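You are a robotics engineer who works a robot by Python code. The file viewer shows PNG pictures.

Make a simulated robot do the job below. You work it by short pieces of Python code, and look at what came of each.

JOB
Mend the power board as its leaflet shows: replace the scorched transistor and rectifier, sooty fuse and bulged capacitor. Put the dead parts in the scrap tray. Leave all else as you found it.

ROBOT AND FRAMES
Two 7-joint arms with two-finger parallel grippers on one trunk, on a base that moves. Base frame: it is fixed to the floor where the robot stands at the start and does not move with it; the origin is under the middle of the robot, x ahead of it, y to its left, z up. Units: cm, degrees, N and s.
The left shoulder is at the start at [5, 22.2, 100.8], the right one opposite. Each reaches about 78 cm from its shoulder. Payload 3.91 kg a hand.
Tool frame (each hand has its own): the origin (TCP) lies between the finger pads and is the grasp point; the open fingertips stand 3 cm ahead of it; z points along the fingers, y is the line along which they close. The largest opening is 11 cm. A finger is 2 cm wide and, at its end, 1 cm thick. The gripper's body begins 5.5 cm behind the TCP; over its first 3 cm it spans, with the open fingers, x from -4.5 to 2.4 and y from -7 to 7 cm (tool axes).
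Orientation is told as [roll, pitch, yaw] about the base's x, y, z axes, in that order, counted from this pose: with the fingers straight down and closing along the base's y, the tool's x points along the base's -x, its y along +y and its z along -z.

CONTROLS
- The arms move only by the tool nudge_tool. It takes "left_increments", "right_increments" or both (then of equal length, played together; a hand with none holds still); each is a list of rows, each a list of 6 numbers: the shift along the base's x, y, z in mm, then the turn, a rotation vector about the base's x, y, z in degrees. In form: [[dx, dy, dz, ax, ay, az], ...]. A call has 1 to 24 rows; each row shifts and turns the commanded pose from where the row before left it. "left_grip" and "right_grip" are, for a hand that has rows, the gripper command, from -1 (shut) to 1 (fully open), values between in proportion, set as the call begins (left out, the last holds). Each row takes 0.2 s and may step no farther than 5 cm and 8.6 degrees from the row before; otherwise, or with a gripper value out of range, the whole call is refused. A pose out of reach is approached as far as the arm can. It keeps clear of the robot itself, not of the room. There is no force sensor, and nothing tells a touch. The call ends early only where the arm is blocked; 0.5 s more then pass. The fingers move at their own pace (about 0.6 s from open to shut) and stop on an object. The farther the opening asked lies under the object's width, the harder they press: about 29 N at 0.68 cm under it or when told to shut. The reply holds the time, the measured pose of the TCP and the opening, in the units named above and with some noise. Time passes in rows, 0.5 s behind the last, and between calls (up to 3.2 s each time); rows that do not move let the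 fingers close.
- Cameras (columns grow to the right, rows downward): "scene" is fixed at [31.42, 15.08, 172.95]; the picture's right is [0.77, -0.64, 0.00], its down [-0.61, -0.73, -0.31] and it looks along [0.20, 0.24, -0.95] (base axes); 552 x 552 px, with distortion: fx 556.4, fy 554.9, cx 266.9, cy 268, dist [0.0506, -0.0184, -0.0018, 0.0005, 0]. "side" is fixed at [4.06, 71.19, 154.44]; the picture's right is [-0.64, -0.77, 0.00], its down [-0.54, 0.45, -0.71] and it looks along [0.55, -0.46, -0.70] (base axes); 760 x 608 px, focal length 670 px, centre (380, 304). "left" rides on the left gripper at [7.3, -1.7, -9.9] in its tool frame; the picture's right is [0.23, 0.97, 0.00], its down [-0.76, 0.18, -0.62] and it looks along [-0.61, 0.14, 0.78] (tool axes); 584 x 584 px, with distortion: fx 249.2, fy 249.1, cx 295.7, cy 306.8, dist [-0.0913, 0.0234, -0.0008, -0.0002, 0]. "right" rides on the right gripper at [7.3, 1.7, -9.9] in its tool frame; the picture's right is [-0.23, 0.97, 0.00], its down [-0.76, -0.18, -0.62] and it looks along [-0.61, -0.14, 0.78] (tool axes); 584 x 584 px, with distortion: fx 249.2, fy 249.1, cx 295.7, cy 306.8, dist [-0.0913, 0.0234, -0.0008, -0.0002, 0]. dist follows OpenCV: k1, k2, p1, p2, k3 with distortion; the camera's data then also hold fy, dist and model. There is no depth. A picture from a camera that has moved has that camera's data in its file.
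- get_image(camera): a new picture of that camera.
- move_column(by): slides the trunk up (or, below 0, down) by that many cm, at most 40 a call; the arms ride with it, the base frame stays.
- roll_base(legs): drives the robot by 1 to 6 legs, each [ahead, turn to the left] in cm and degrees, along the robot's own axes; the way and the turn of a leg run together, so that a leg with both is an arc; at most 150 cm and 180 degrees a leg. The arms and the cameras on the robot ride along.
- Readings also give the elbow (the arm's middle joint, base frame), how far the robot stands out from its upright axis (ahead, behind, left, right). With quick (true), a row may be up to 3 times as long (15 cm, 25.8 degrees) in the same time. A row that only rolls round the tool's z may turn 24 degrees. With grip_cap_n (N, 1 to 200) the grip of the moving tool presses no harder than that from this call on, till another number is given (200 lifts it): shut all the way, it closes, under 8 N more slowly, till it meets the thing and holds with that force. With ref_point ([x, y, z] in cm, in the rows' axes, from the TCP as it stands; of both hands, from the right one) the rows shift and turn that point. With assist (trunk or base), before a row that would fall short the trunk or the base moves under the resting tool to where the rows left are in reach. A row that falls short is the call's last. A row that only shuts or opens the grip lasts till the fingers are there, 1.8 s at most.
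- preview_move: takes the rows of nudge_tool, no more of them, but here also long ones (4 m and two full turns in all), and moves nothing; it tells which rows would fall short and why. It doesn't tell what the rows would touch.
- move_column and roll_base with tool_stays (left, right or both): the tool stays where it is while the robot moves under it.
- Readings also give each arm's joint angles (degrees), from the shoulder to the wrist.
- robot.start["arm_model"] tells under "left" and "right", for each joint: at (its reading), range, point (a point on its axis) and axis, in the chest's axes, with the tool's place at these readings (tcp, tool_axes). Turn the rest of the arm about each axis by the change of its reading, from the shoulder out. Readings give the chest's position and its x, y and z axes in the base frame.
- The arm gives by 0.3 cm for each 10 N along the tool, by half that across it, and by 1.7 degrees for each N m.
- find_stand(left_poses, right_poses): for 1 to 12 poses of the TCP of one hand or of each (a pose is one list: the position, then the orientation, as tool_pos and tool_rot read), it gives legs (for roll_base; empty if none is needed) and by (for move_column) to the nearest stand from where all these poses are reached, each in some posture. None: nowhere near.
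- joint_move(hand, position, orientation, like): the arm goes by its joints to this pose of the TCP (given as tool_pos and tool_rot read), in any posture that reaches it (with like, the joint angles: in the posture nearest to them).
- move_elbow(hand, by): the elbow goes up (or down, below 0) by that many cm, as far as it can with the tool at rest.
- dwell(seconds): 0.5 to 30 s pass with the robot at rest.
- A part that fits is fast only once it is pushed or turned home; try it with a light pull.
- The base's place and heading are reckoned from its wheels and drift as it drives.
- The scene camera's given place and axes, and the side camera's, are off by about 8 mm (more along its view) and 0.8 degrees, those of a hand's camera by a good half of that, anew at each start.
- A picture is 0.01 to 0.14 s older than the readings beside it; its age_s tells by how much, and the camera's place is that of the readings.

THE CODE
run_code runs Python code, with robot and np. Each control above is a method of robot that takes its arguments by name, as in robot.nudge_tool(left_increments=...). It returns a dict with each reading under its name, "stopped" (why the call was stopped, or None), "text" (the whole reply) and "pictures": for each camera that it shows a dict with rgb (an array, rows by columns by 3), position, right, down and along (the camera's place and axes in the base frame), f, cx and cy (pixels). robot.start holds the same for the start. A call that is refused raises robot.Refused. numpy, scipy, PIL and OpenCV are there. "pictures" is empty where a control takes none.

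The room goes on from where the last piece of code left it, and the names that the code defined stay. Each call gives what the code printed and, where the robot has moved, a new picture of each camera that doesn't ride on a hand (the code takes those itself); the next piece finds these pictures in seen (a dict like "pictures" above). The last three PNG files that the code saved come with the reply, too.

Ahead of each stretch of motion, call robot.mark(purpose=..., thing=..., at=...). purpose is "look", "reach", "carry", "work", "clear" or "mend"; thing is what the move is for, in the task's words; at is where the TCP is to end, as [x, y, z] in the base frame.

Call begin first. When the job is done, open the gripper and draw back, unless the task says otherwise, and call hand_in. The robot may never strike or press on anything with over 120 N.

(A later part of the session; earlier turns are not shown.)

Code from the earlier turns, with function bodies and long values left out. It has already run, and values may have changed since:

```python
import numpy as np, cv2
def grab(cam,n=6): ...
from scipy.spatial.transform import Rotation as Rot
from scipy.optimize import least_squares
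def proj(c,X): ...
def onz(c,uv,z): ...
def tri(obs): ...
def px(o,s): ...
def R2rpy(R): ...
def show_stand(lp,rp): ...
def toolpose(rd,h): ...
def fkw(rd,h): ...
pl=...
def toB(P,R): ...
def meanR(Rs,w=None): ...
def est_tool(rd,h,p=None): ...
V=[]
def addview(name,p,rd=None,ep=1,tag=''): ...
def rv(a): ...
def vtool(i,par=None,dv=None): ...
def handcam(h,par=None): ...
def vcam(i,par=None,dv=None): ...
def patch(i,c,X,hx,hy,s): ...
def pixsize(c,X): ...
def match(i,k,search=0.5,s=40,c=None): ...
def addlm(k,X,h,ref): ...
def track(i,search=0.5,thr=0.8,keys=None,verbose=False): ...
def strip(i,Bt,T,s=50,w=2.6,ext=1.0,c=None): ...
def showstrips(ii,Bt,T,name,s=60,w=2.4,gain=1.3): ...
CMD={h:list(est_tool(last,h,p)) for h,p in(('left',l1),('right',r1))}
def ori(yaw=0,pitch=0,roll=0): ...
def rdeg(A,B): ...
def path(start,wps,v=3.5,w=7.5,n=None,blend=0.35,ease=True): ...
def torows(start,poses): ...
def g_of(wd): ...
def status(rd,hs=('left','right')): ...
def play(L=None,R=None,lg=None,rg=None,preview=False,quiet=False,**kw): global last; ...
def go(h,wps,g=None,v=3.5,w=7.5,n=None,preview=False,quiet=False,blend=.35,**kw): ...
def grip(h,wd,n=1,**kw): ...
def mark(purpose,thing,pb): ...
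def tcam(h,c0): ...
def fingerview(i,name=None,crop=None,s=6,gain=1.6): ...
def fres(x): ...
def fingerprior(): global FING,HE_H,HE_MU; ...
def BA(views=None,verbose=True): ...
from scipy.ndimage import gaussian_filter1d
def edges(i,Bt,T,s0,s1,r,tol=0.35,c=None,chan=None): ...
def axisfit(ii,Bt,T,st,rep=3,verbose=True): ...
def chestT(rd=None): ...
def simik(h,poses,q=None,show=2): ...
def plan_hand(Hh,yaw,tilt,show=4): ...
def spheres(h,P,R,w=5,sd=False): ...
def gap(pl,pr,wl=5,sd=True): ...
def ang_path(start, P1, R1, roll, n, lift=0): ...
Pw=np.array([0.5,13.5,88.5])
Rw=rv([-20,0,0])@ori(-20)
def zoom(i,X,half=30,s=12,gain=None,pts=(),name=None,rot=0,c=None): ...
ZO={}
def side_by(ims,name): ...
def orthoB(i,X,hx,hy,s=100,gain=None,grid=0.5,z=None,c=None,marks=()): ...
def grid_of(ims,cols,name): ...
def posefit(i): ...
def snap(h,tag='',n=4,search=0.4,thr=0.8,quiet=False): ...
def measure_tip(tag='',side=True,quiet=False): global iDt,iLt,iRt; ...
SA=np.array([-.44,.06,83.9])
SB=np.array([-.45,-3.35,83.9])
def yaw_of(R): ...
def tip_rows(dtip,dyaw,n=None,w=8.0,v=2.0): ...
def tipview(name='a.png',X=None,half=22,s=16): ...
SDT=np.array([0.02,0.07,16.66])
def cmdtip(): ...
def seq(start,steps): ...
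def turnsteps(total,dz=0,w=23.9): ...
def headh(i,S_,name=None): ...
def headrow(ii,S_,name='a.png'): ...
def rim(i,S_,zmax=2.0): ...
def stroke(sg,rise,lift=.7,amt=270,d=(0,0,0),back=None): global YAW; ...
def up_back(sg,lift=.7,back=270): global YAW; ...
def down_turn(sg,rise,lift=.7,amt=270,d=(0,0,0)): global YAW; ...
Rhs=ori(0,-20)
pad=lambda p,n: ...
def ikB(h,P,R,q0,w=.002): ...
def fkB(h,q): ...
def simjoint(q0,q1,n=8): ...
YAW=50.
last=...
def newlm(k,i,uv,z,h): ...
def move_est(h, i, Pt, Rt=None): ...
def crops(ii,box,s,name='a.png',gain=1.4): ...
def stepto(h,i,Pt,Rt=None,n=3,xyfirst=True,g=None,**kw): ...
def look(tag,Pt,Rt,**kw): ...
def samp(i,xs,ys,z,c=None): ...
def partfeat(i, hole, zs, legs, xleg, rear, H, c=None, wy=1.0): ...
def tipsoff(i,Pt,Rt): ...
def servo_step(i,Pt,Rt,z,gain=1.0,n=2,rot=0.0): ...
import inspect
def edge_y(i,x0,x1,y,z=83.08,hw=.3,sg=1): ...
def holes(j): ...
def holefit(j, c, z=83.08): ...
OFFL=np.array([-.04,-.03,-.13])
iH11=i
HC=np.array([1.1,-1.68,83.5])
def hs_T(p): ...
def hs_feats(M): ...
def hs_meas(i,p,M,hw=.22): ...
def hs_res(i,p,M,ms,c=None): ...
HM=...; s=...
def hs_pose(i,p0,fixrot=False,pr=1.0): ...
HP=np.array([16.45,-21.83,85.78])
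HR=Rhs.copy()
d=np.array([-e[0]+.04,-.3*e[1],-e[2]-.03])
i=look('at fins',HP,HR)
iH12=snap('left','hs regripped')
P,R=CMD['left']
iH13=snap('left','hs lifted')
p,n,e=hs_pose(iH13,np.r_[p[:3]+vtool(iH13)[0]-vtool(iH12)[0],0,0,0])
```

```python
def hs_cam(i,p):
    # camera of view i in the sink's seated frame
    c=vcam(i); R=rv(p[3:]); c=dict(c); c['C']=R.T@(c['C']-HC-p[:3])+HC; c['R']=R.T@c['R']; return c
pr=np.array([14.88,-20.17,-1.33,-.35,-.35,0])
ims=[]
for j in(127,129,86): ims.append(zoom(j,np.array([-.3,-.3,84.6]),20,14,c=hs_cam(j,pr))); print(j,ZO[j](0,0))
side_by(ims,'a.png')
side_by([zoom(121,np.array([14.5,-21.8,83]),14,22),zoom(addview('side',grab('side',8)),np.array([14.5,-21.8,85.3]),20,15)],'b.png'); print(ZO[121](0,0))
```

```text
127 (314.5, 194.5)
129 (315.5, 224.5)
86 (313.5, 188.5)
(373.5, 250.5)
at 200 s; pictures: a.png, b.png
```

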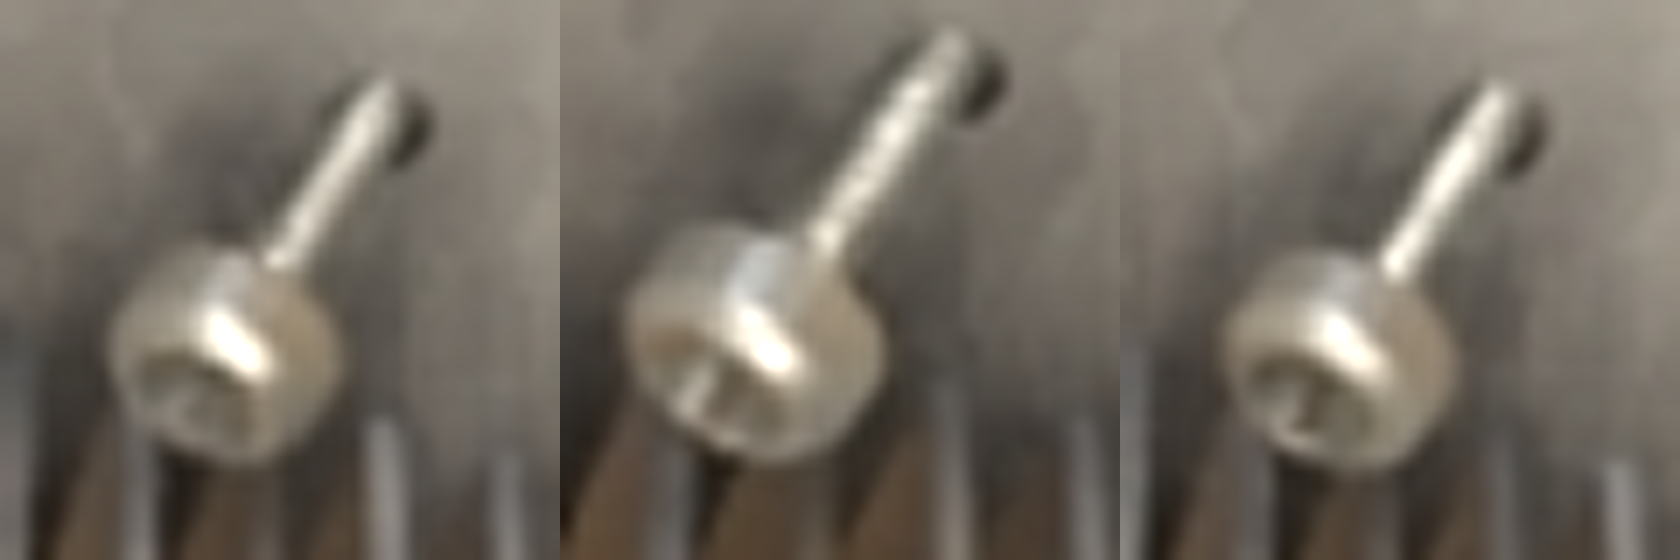

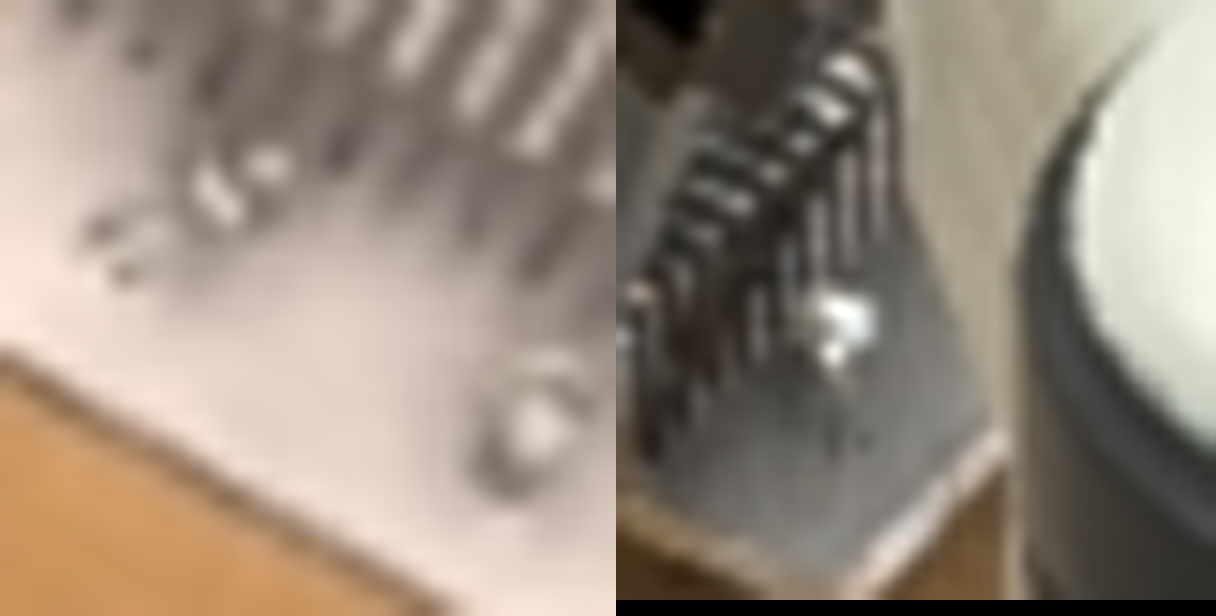

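```python
o127=px((315,195),14); o129=px((316,225),14); o86=px((314,189),14); o121=px((374,251),22)
cs=hs_cam(121,pr); 
holeS=np.array([-.45,.03,83.57]); sh=proj(cs,holeS)[0]-np.array(o121(112,248)); print('scene shift',sh)
Xh,r=tri([(hs_cam(127,pr),o127(225,350)),(hs_cam(129,pr),o129(195,340)),(hs_cam(86,pr),o86(218,360)),(cs,np.array(o121(240,183))+sh)]); print(Xh,r)
Xo,r=tri([(hs_cam(127,pr),o127(380,125)),(hs_cam(129,pr),o129(388,75)),(hs_cam(86,pr),o86(370,130))]); print(Xo,r, onz(hs_cam(129,pr),o129(388,75),83.57))
d=Xh-holeS; print(d,np.linalg.norm(d),np.degrees(np.arccos(d[2]/np.linalg.norm(d))))
```

```text
scene shift [ 0.0475306  -0.05000008]
[ 0.13609132 -0.47082409 84.52227978] [array([-0.7,  0. ]), array([0.6, 0.1]), array([-0.1, -0.2]), array([-0.5, -0.1])]
[-0.40782812  0.05361785 83.51053277] [array([-0.3, -0.1]), array([-0.2,  0. ]), array([0.5, 0.1])] [-0.45867654  0.04112405 83.57      ]
[ 0.58609132 -0.50082409  0.95227978] 1.2252202173796956 38.99220918160997
at 200 s; pictures: none, as the robot has not moved
```

```python
P,R=CMD['left']
Rtilt=rv(25*np.array([-.70,-.71,0]))@R
wp=[(np.array([12.5,-14.5,92.5]),Rtilt)]
p=path((P,R),wp,v=2.0,w=4.5); print(len(p)); simik('left',p,show=2)
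wp2=[(np.array([3.0,-4.0,92.6]),Rhs),(np.array([1.6,-1.66,90.0]),Rhs)]
p2=path(p[-1],wp2,v=2.5,w=5); print(len(p2)); simik('left',p+p2,show=4)
go('left',wp,v=2.0,w=4.5,preview=True)
```

```text
7
0 [ 88.  -7. -98.  64.  73. -71.  64.] 0.0 elb [ -7.   3. 110.]
2 [ 88.   4. -97.  80.  66. -66.  73.] 0.0 elb [ -8.   8. 111.]
4 [ 88.  14. -96.  93.  58. -61.  80.] 0.0 elb [-10.  13. 110.]
6 [ 87.  20. -95. 101.  52. -58.  84.] 0.0 elb [-11.  16. 110.]
9
0 [ 88.  -7. -98.  64.  73. -71.  64.] 0.0 elb [ -7.   3. 110.]
4 [ 88.  14. -96.  93.  58. -61.  80.] 0.0 elb [-10.  13. 110.]
8 [ 89.  24. -96. 106.  57. -62.  81.] 0.0 elb [-12.  18. 111.]
12 [ 95.  32. -98. 115.  70. -74.  74.] 0.0 elb [-15.  22. 114.]
15 [  93.   39. -101.  120.   68.  -74.   73.] 0.0 elb [-17.  24. 113.]
preview: every row is in reach
at 200 s; pictures: scene, side
```

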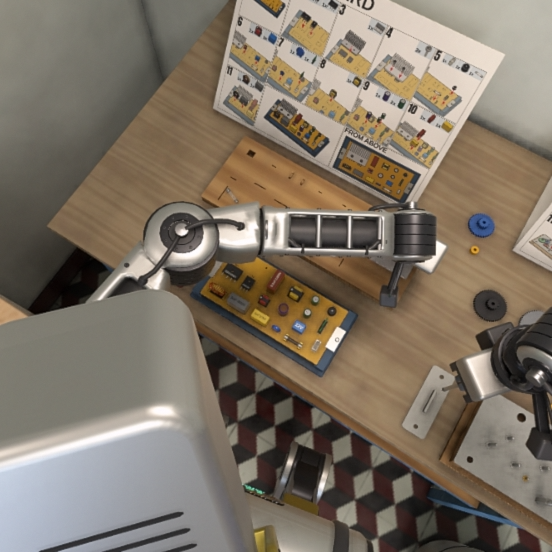

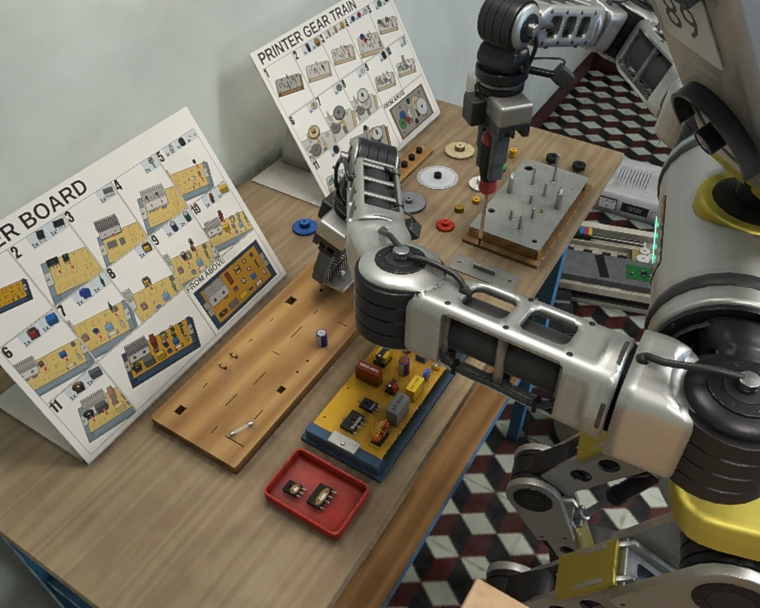

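```python
go('left',wp,v=2.0,w=4.0)
iH14=addview('left',grab('left',4),last,1,'hs tipped')
crops([iH13,iH14],(200,160,420,340),3.5)
```

```text
left B [ 12.35 -14.5   92.45] err [-0.15  0.   -0.05] [-0.1  0.   0.1] w 6.93 q [88.9, 20.6, -97.1, 102.2, 52.6, -56.8, 85.7] elb [-11.  17. 110.]
t 201.8 chest [16.53, 9.93, 111.15] stopped None
at 202 s; pictures: scene, side, a.png
```

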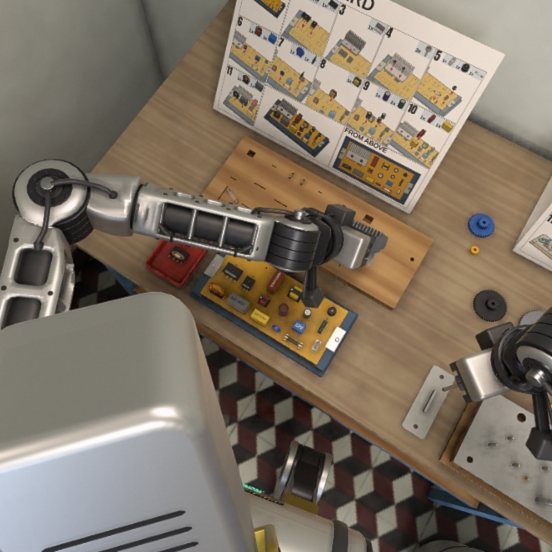

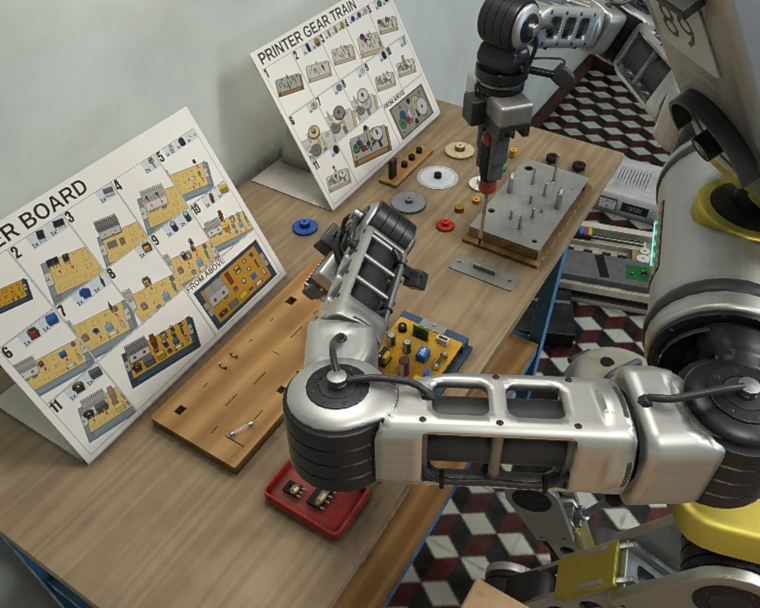

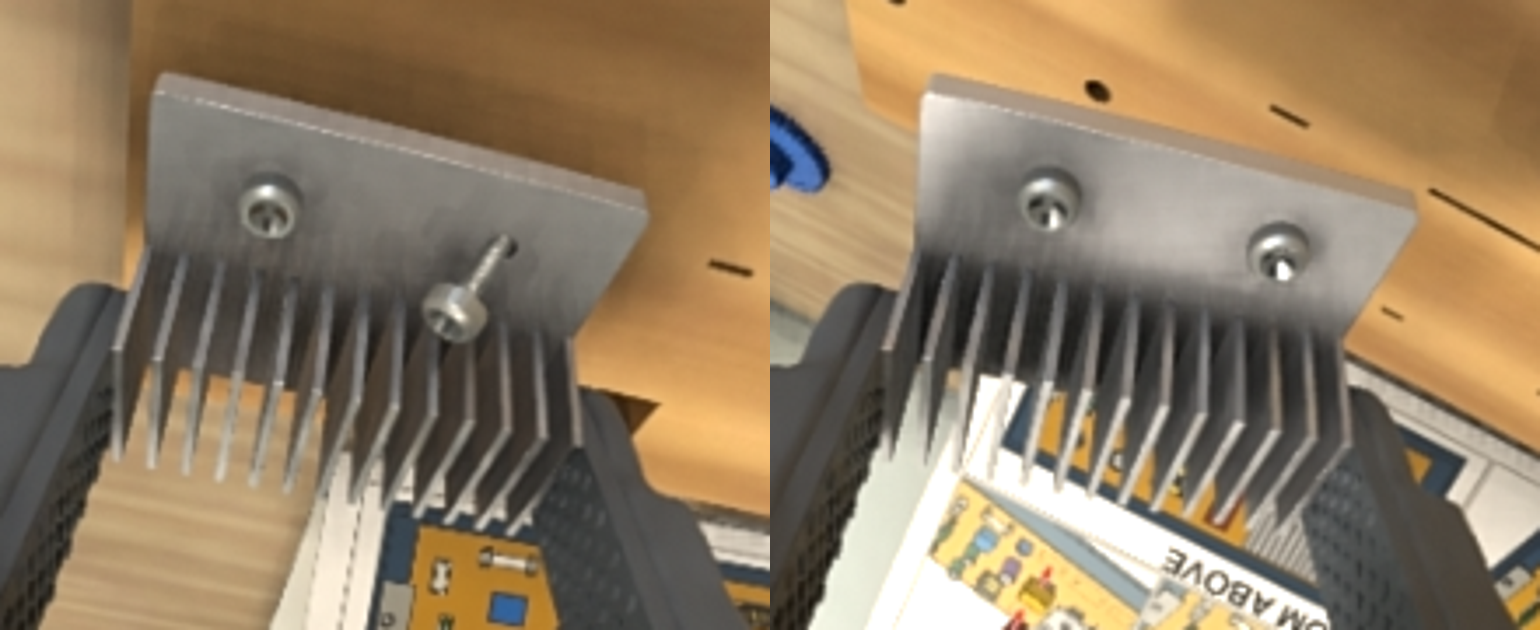

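```python
p129,_,_=hs_pose(iH12,[14.9,-20.17,-1.35,0,0,0],pr=3); P9,R9=vtool(iH12); Rs=rv(p129[3:])
HG=Rs.T@(P9-HC-p129[:3])+HC; HGR=Rs.T@R9; print(HG,rdeg(Rhs,HGR),p129)
def hs_in(i):
    # sink's pose from the tool's pose in view i
    P,R=vtool(i); Rs=R@HGR.T; return np.r_[P-Rs@(HG-HC)-HC,Rot.from_matrix(Rs).as_rotvec(degrees=True)]
HGc=rv([-.1,-.1,-.1])@rv(.5*rdeg(Rhs,HGR))@Rhs
go('left',[(np.array([3.0,-3.4,92.3]),HGc),(HG+[0,0,3.3]-OFFL,HGc),(HG+[0,0,1.85]-OFFL,HGc)],v=2.5,w=5)
i=snap('left','hs hover'); p0=hs_in(i); p,n,e=hs_pose(i,p0,pr=3); print('by tool',p0.round(3),'by edges',p.round(3),n,round(e,2),'tcp-cmd',(vtool(i)[0]-CMD['left'][0]).round(2))
crops([74,i],(200,130,420,340),3.3)
```

```text
[ 1.65513204 -1.66061413 86.963488  ] [0.31820166 0.36190276 0.29984099] [ 14.88147915 -20.17710605  -1.32777496  -0.34471546  -0.28326094  -0.03207734]
left B [ 1.62 -1.55 88.81] err [-0.07  0.08 -0.14] [-0.1  0.   0. ] w 6.93 q [94.6, 38.5, -105.2, 119.8, 67.3, -71.2, 74.2] elb [-17.  24. 113.]
t 203.9 chest [16.46, 9.87, 111.52] stopped None
view 133 left hs hover marks 26 px 0.12 [-0.02 -0.02 -0.02  0.03 -0.02  0.02]
by tool [-0.039  0.063  1.761 -0.293 -0.304 -0.149] by edges [-0.004  0.067  1.749 -0.225 -0.506 -0.126] 44 0.1 tcp-cmd [-0.1   0.05 -0.22]
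at 204 s; pictures: scene, side, a.png
```

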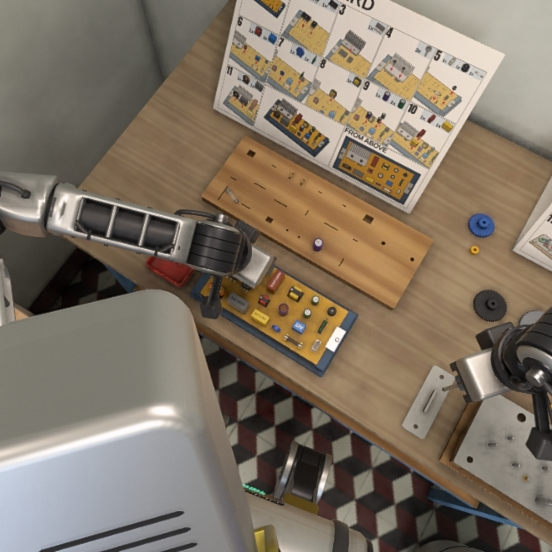

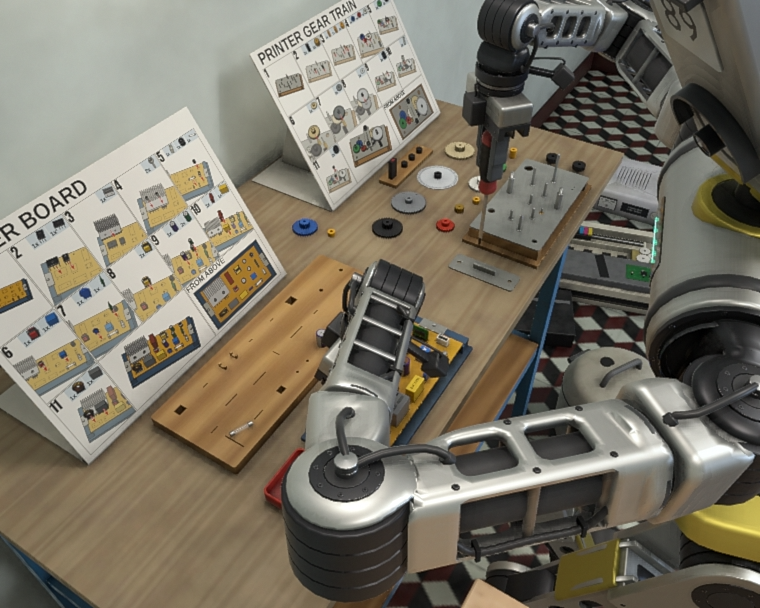

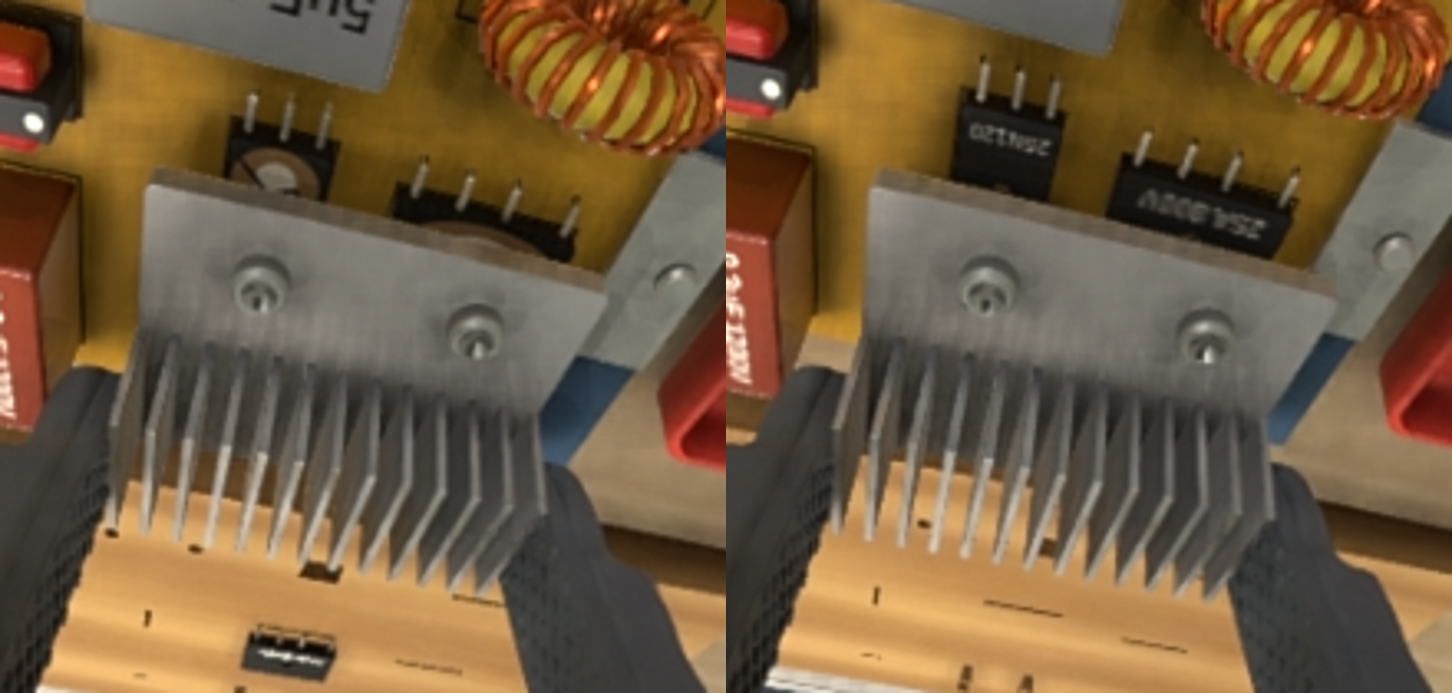

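```python
iH15=i
def heads(j,p,z=83.93):
    c=hs_cam(j,p); return [orthoB(j,np.array([-.45,y,z]),.8,.8,s=190,z=z,grid=.2,c=c,marks=[(-.45,y)]) for y in(.04,-3.36)]
p74,_,_=hs_pose(74,[0,0,.8,0,0,0],pr=3); print(p74.round(2))
grid_of(heads(iH15,p)+heads(74,p74)+heads(129,p129,83.57)+heads(130,hs_in(130)),4,'a.png')
```

```text
[ 0.04  0.    0.81 -0.13 -0.7  -0.15]
at 204 s; pictures: a.png
```

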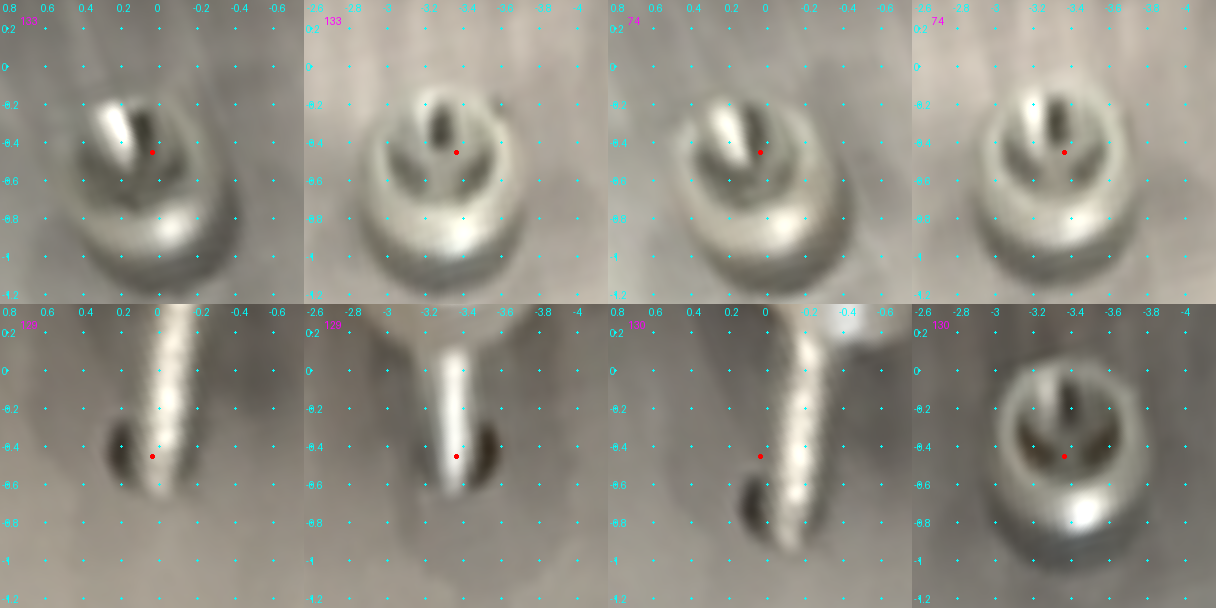

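```python
def hs_look(tag):
    i=snap('left',tag,quiet=True); p0=hs_in(i); p,n,e=hs_pose(i,p0,pr=3); print(i,tag,'by tool',p0.round(3),'by edges',p.round(3),n,round(e,2),'tcp-cmd',(vtool(i)[0]-CMD['left'][0]).round(2),'w',last['left_gripper_width']); return i,p,p0
P,R=CMD['left']; d=np.array([.01,-.10,-.39])
play(L=[(P+d*[1,1,.5],R),(P+d,R)],quiet=True)
i,p,p0=hs_look('hs hover 2')
grid_of(heads(i,p),2,'a.png')
```

```text
134 hs hover 2 by tool [-0.013 -0.031  1.411 -0.272 -0.336 -0.129] by edges [ 0.02  -0.027  1.398 -0.261 -0.42  -0.106] 45 0.1 tcp-cmd [-0.08  0.05 -0.18] w 6.93
at 205 s; pictures: scene, side, a.png
```

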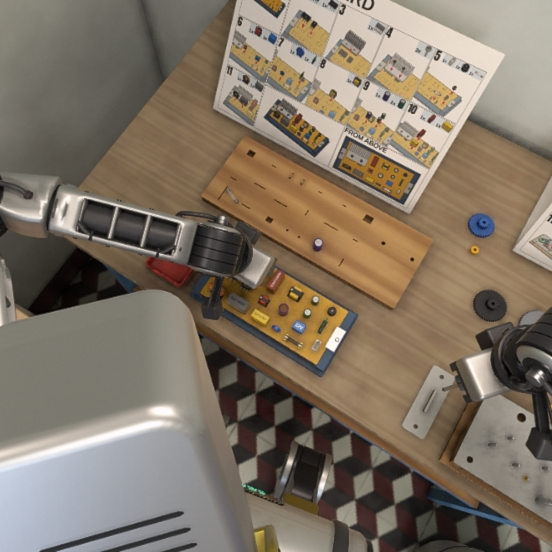

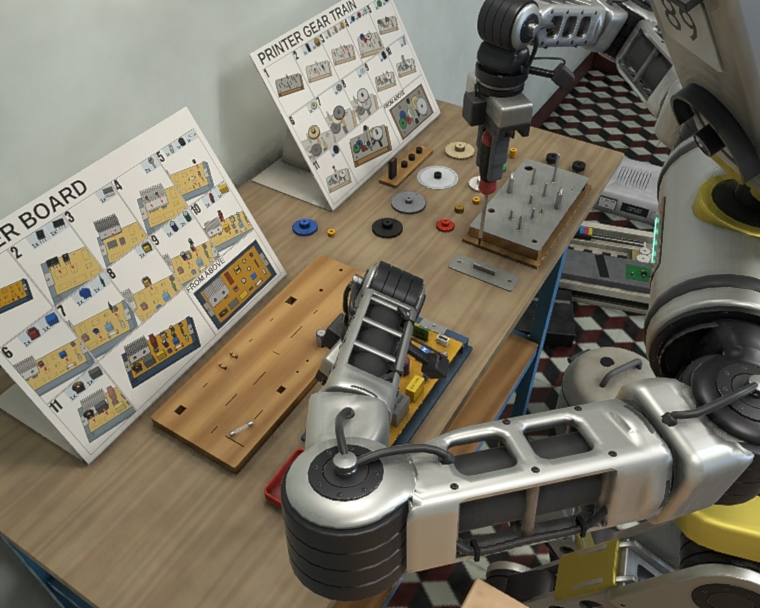

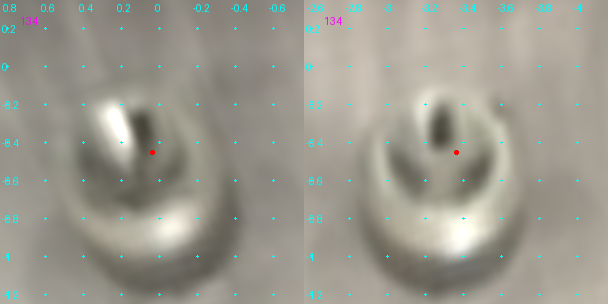

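```python
P,R=CMD['left']
play(L=[(P+[.01,-.065,-.05],R),(P+[.01,-.065,-.3],R),(P+[.01,-.06,-.55],R),(P+[.01,-.045,-.78],R)],quiet=True)
i,p,p0=hs_look('hs screws in')
grid_of(heads(i,p),2,'a.png'); crops([74,i],(200,130,420,340),3.3,'b.png')
```

```text
135 hs screws in by tool [ 0.073 -0.107  0.622 -0.276 -0.31  -0.131] by edges [ 0.109 -0.108  0.624 -0.286 -0.656 -0.129] 44 0.1 tcp-cmd [-0.01  0.02 -0.19] w 6.93
at 206 s; pictures: scene, side, a.png, b.png
```

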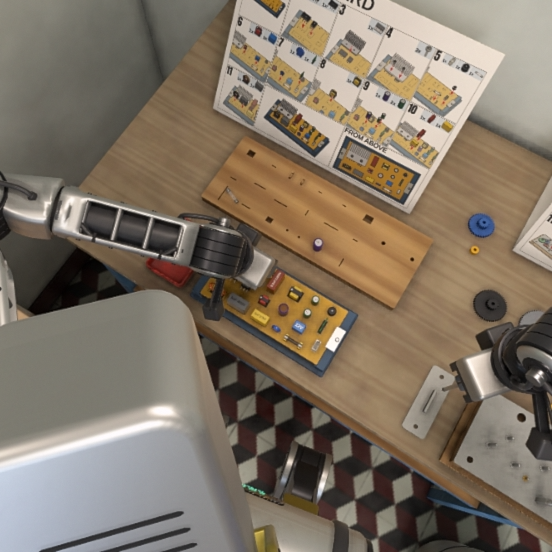

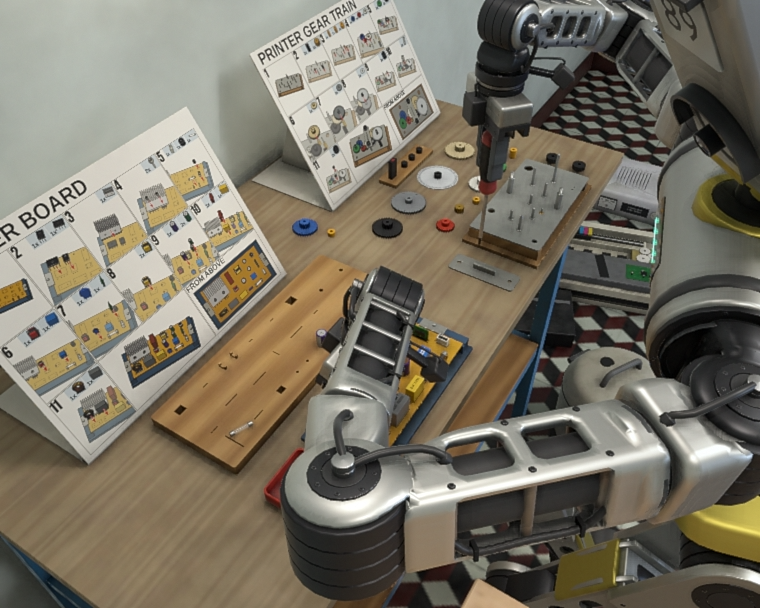

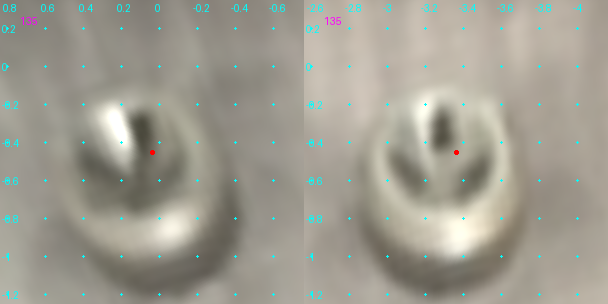

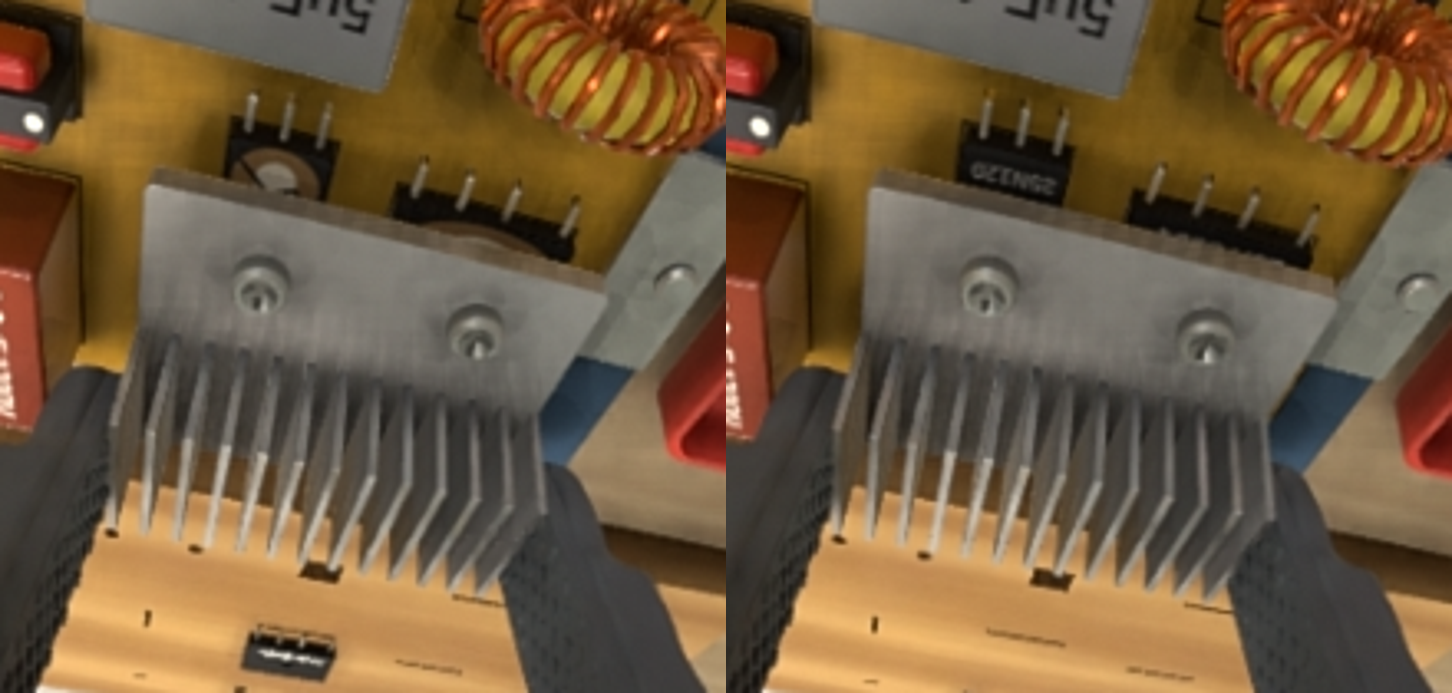

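```python
P,R=CMD['left']
play(L=[(P+[-.085,.06,-.02],R),(P+[-.085,.06,-.12],R),(P+[-.085,.06,-.3],R),(P+[-.085,.06,-.5],R),(P+[-.085,.06,-.68],R)],quiet=True)
i,p,p0=hs_look('hs seated')
grid_of(heads(i,p,84.25)+heads(73,np.array([-.01,-.06,.05,0,0,0]),84.25),4,'a.png'); crops([73,i],(200,130,420,340),3.3,'b.png')
```

```text
136 hs seated by tool [-0.053 -0.075  0.406 -0.282 -0.669 -0.179] by edges [-0.002 -0.076  0.368 -0.456 -1.473 -0.17 ] 45 0.08 tcp-cmd [-0.07 -0.    0.28] w 6.93
at 207 s; pictures: scene, side, a.png, b.png
```

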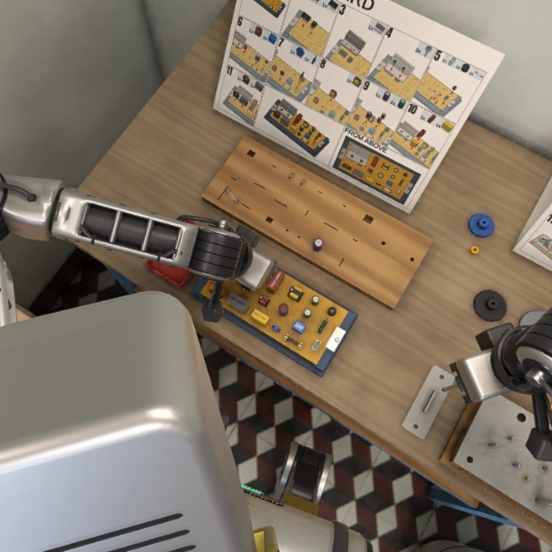

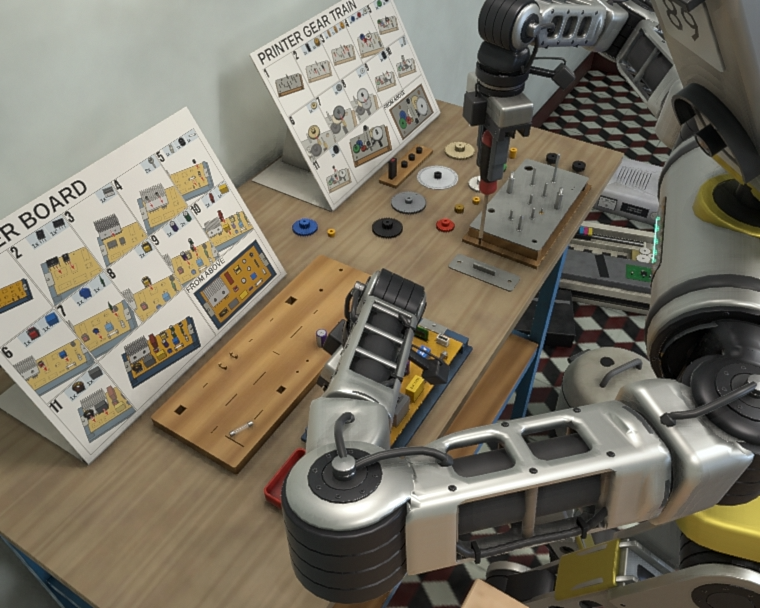

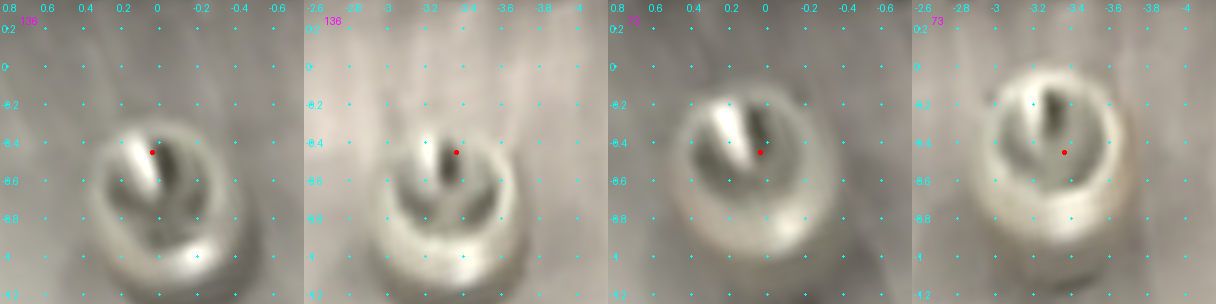

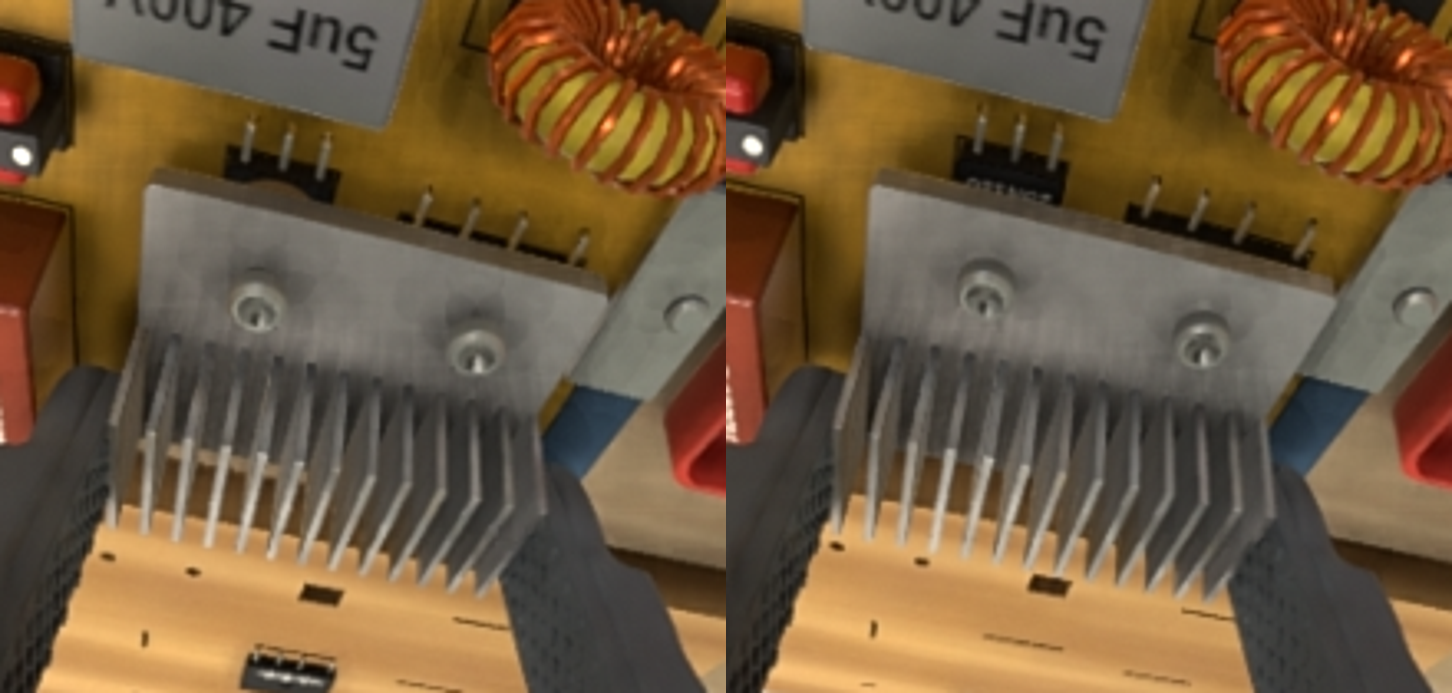

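```python
P,R=CMD['left']
play(L=[(P+[0,.0,.36],R),(P+[0,.05,.38],R),(P+[0,.09,.36],R),(P+[0,.10,.30],R)],quiet=True)
i,p,p0=hs_look('hs slide')
crops([73,i],(200,130,420,340),3.3,'b.png')
```

```text
137 hs slide by tool [-0.062  0.011  0.266 -0.402 -0.243 -0.169] by edges [-0.011  0.011  0.228 -0.52  -1.037 -0.16 ] 45 0.08 tcp-cmd [-0.05 -0.01 -0.16] w 6.93
at 208 s; pictures: scene, side, b.png
```

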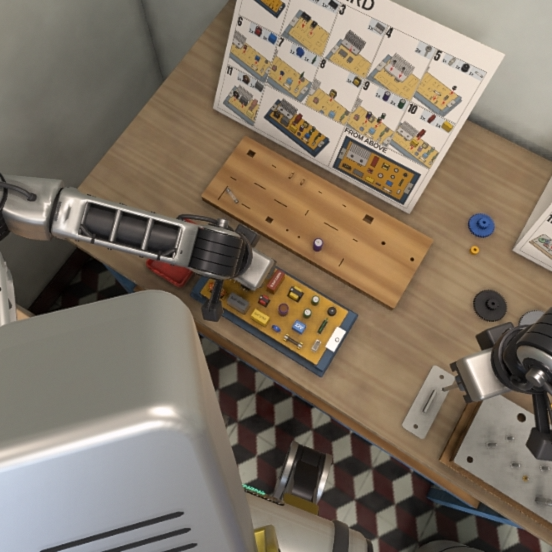

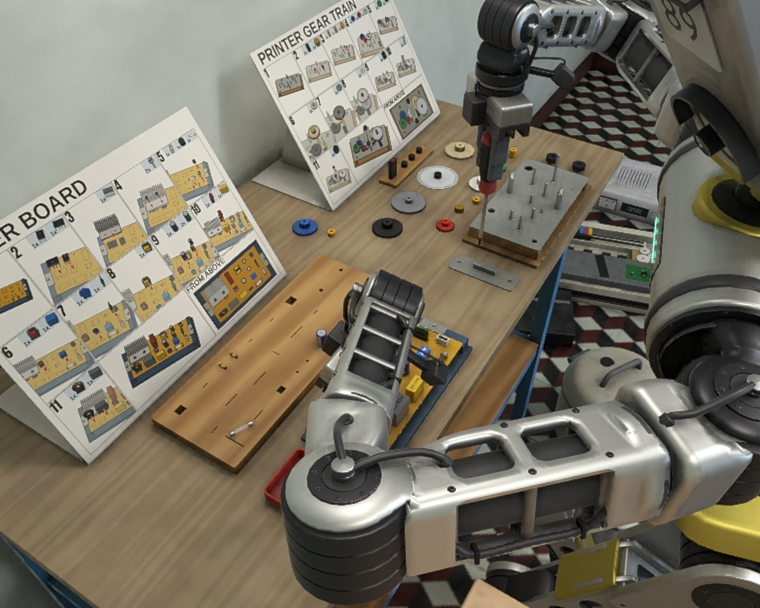

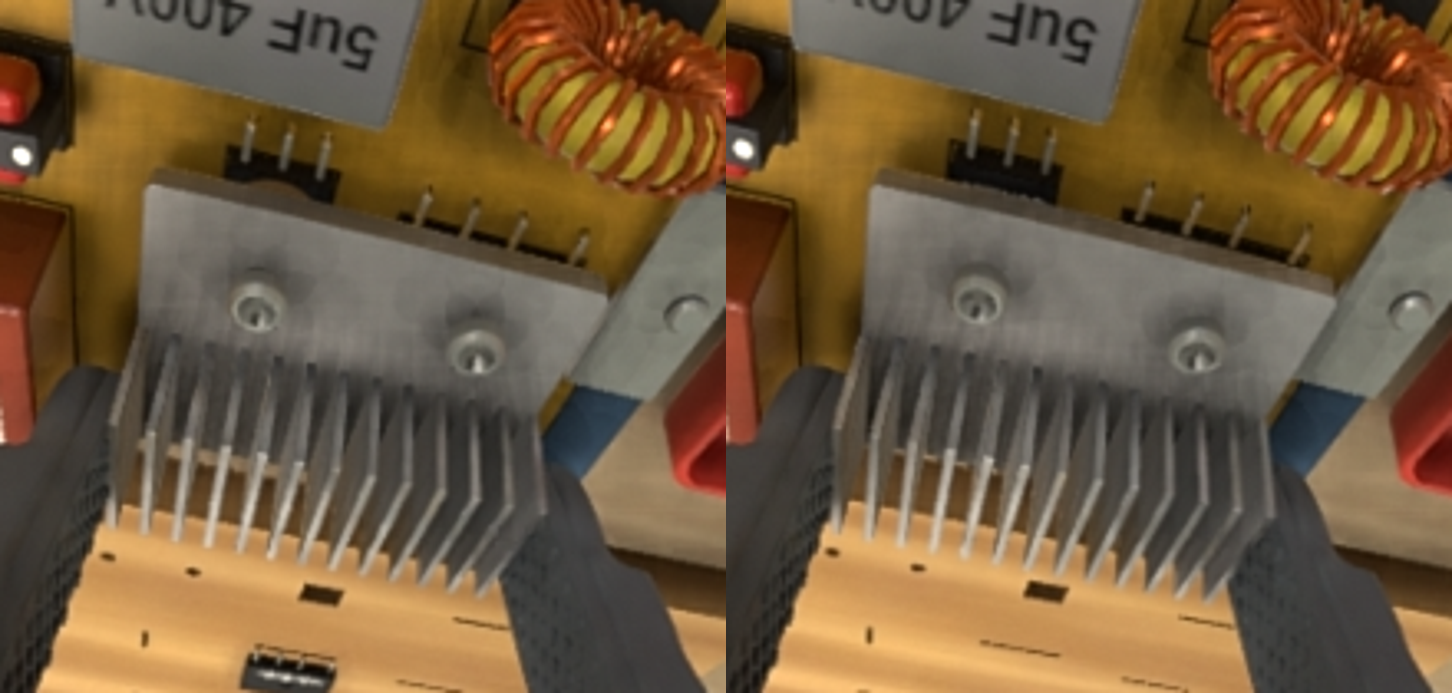

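```python
P,R=CMD['left']
play(L=[(P+[.01,-.015,-.18],R),(P+[.01,-.02,-.35],R),(P+[.01,-.02,-.48],R)],quiet=True)
i,p,p0=hs_look('hs home')
grid_of(heads(i,p,84.25)+heads(73,np.array([-.01,-.06,.05,0,0,0]),84.25),4,'a.png');crops([73,i],(200,130,420,340),3.3,'b.png')
```

```text
138 hs home by tool [-0.056 -0.059  0.11  -0.359 -0.091 -0.164] by edges [ 0.    -0.057  0.074 -0.421 -1.05  -0.131] 45 0.09 tcp-cmd [-0.05 -0.06  0.16] w 6.93
at 209 s; pictures: scene, side, a.png, b.png
```

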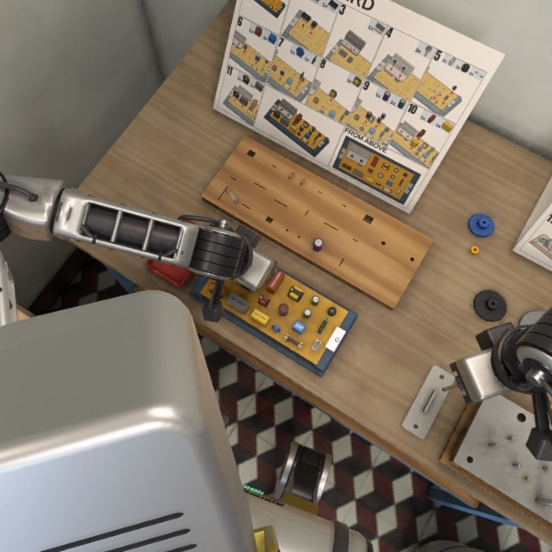

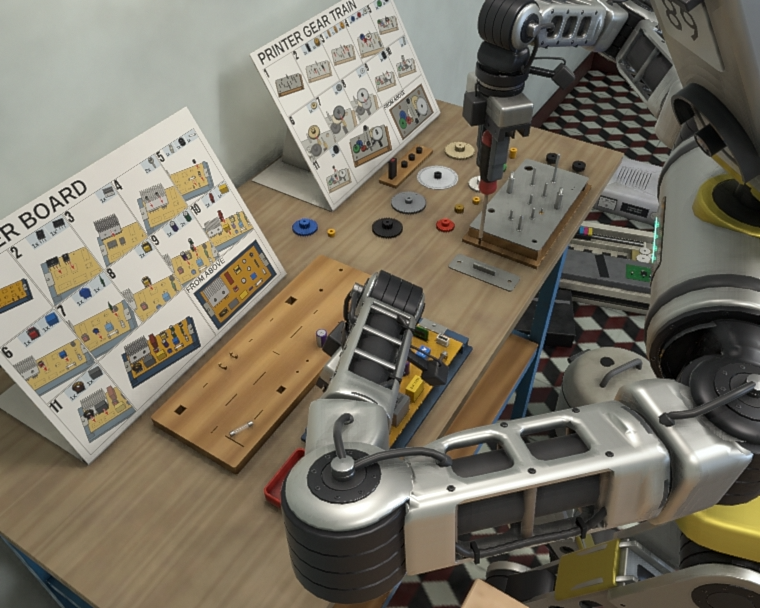

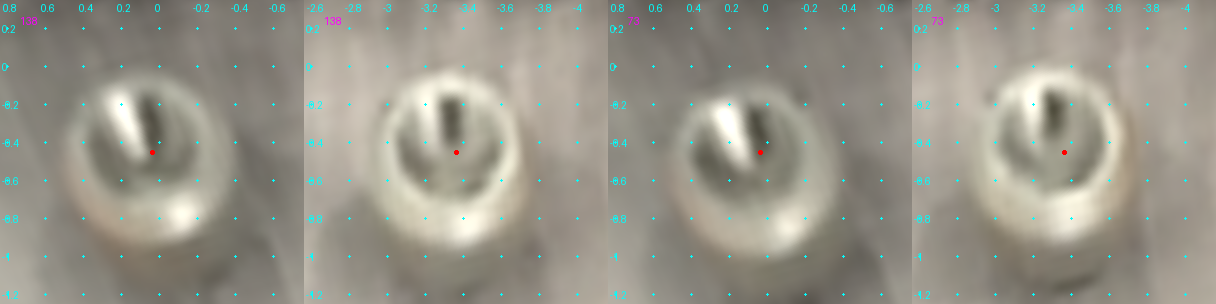

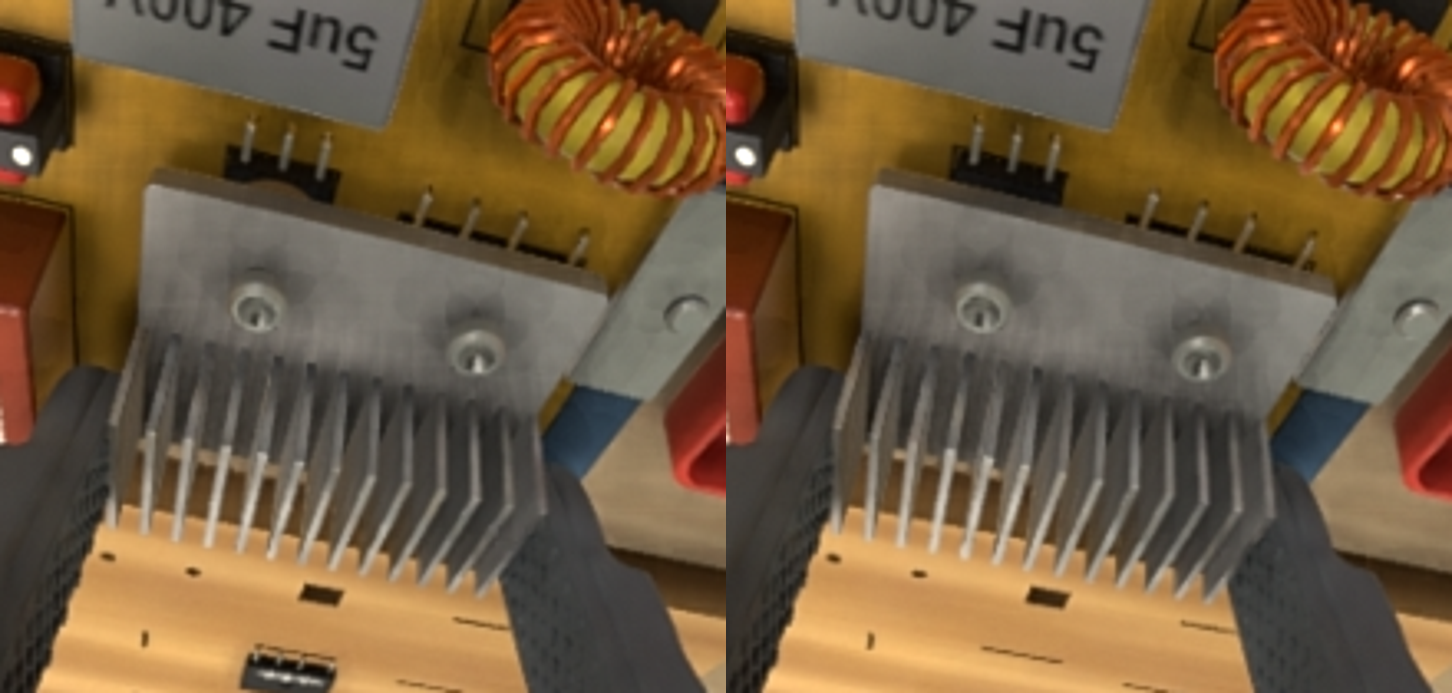

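```python
print('A',[(j,rim(j,SA)) for j in(21,24,27,30,33,36,39,42,45,48,51,52,53,54,55,58)])
print('B',[(j,rim(j,SB)) for j in(21,24,55,58,61,64,65,66,67,68,69)])
for j in(22,25,28,31,34,37,40,43,46,49,56,59,62):
    P_,R_=vtool(j); print(j,V[j]['tag'],(P_+R_@SDT).round(2),round(np.degrees(np.arctan2(-R_[1,0],-R_[0,0]))))
Pw=np.array([0.5,13.5,88.5]); Rw=rv([-20,0,0])@ori(-20)
P,R=CMD['left']
wl=[(P+[0,0,3.6],R),(np.array([1,6,91.5]),rv([-8,0,0])@ori(-8,-12)),(Pw,Rw)]
pl=path((P+[0,0,.25],R),wl); print(len(pl)); simik('left',pl,show=3)
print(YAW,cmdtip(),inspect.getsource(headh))
```

```text
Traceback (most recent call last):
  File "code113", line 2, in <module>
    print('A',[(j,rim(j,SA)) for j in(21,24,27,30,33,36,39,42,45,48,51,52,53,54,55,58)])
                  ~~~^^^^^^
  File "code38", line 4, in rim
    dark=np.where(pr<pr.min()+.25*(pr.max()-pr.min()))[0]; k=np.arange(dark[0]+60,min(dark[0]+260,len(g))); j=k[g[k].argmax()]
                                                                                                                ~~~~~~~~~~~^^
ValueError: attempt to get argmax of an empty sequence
at 209 s; pictures: none, as the robot has not moved
```

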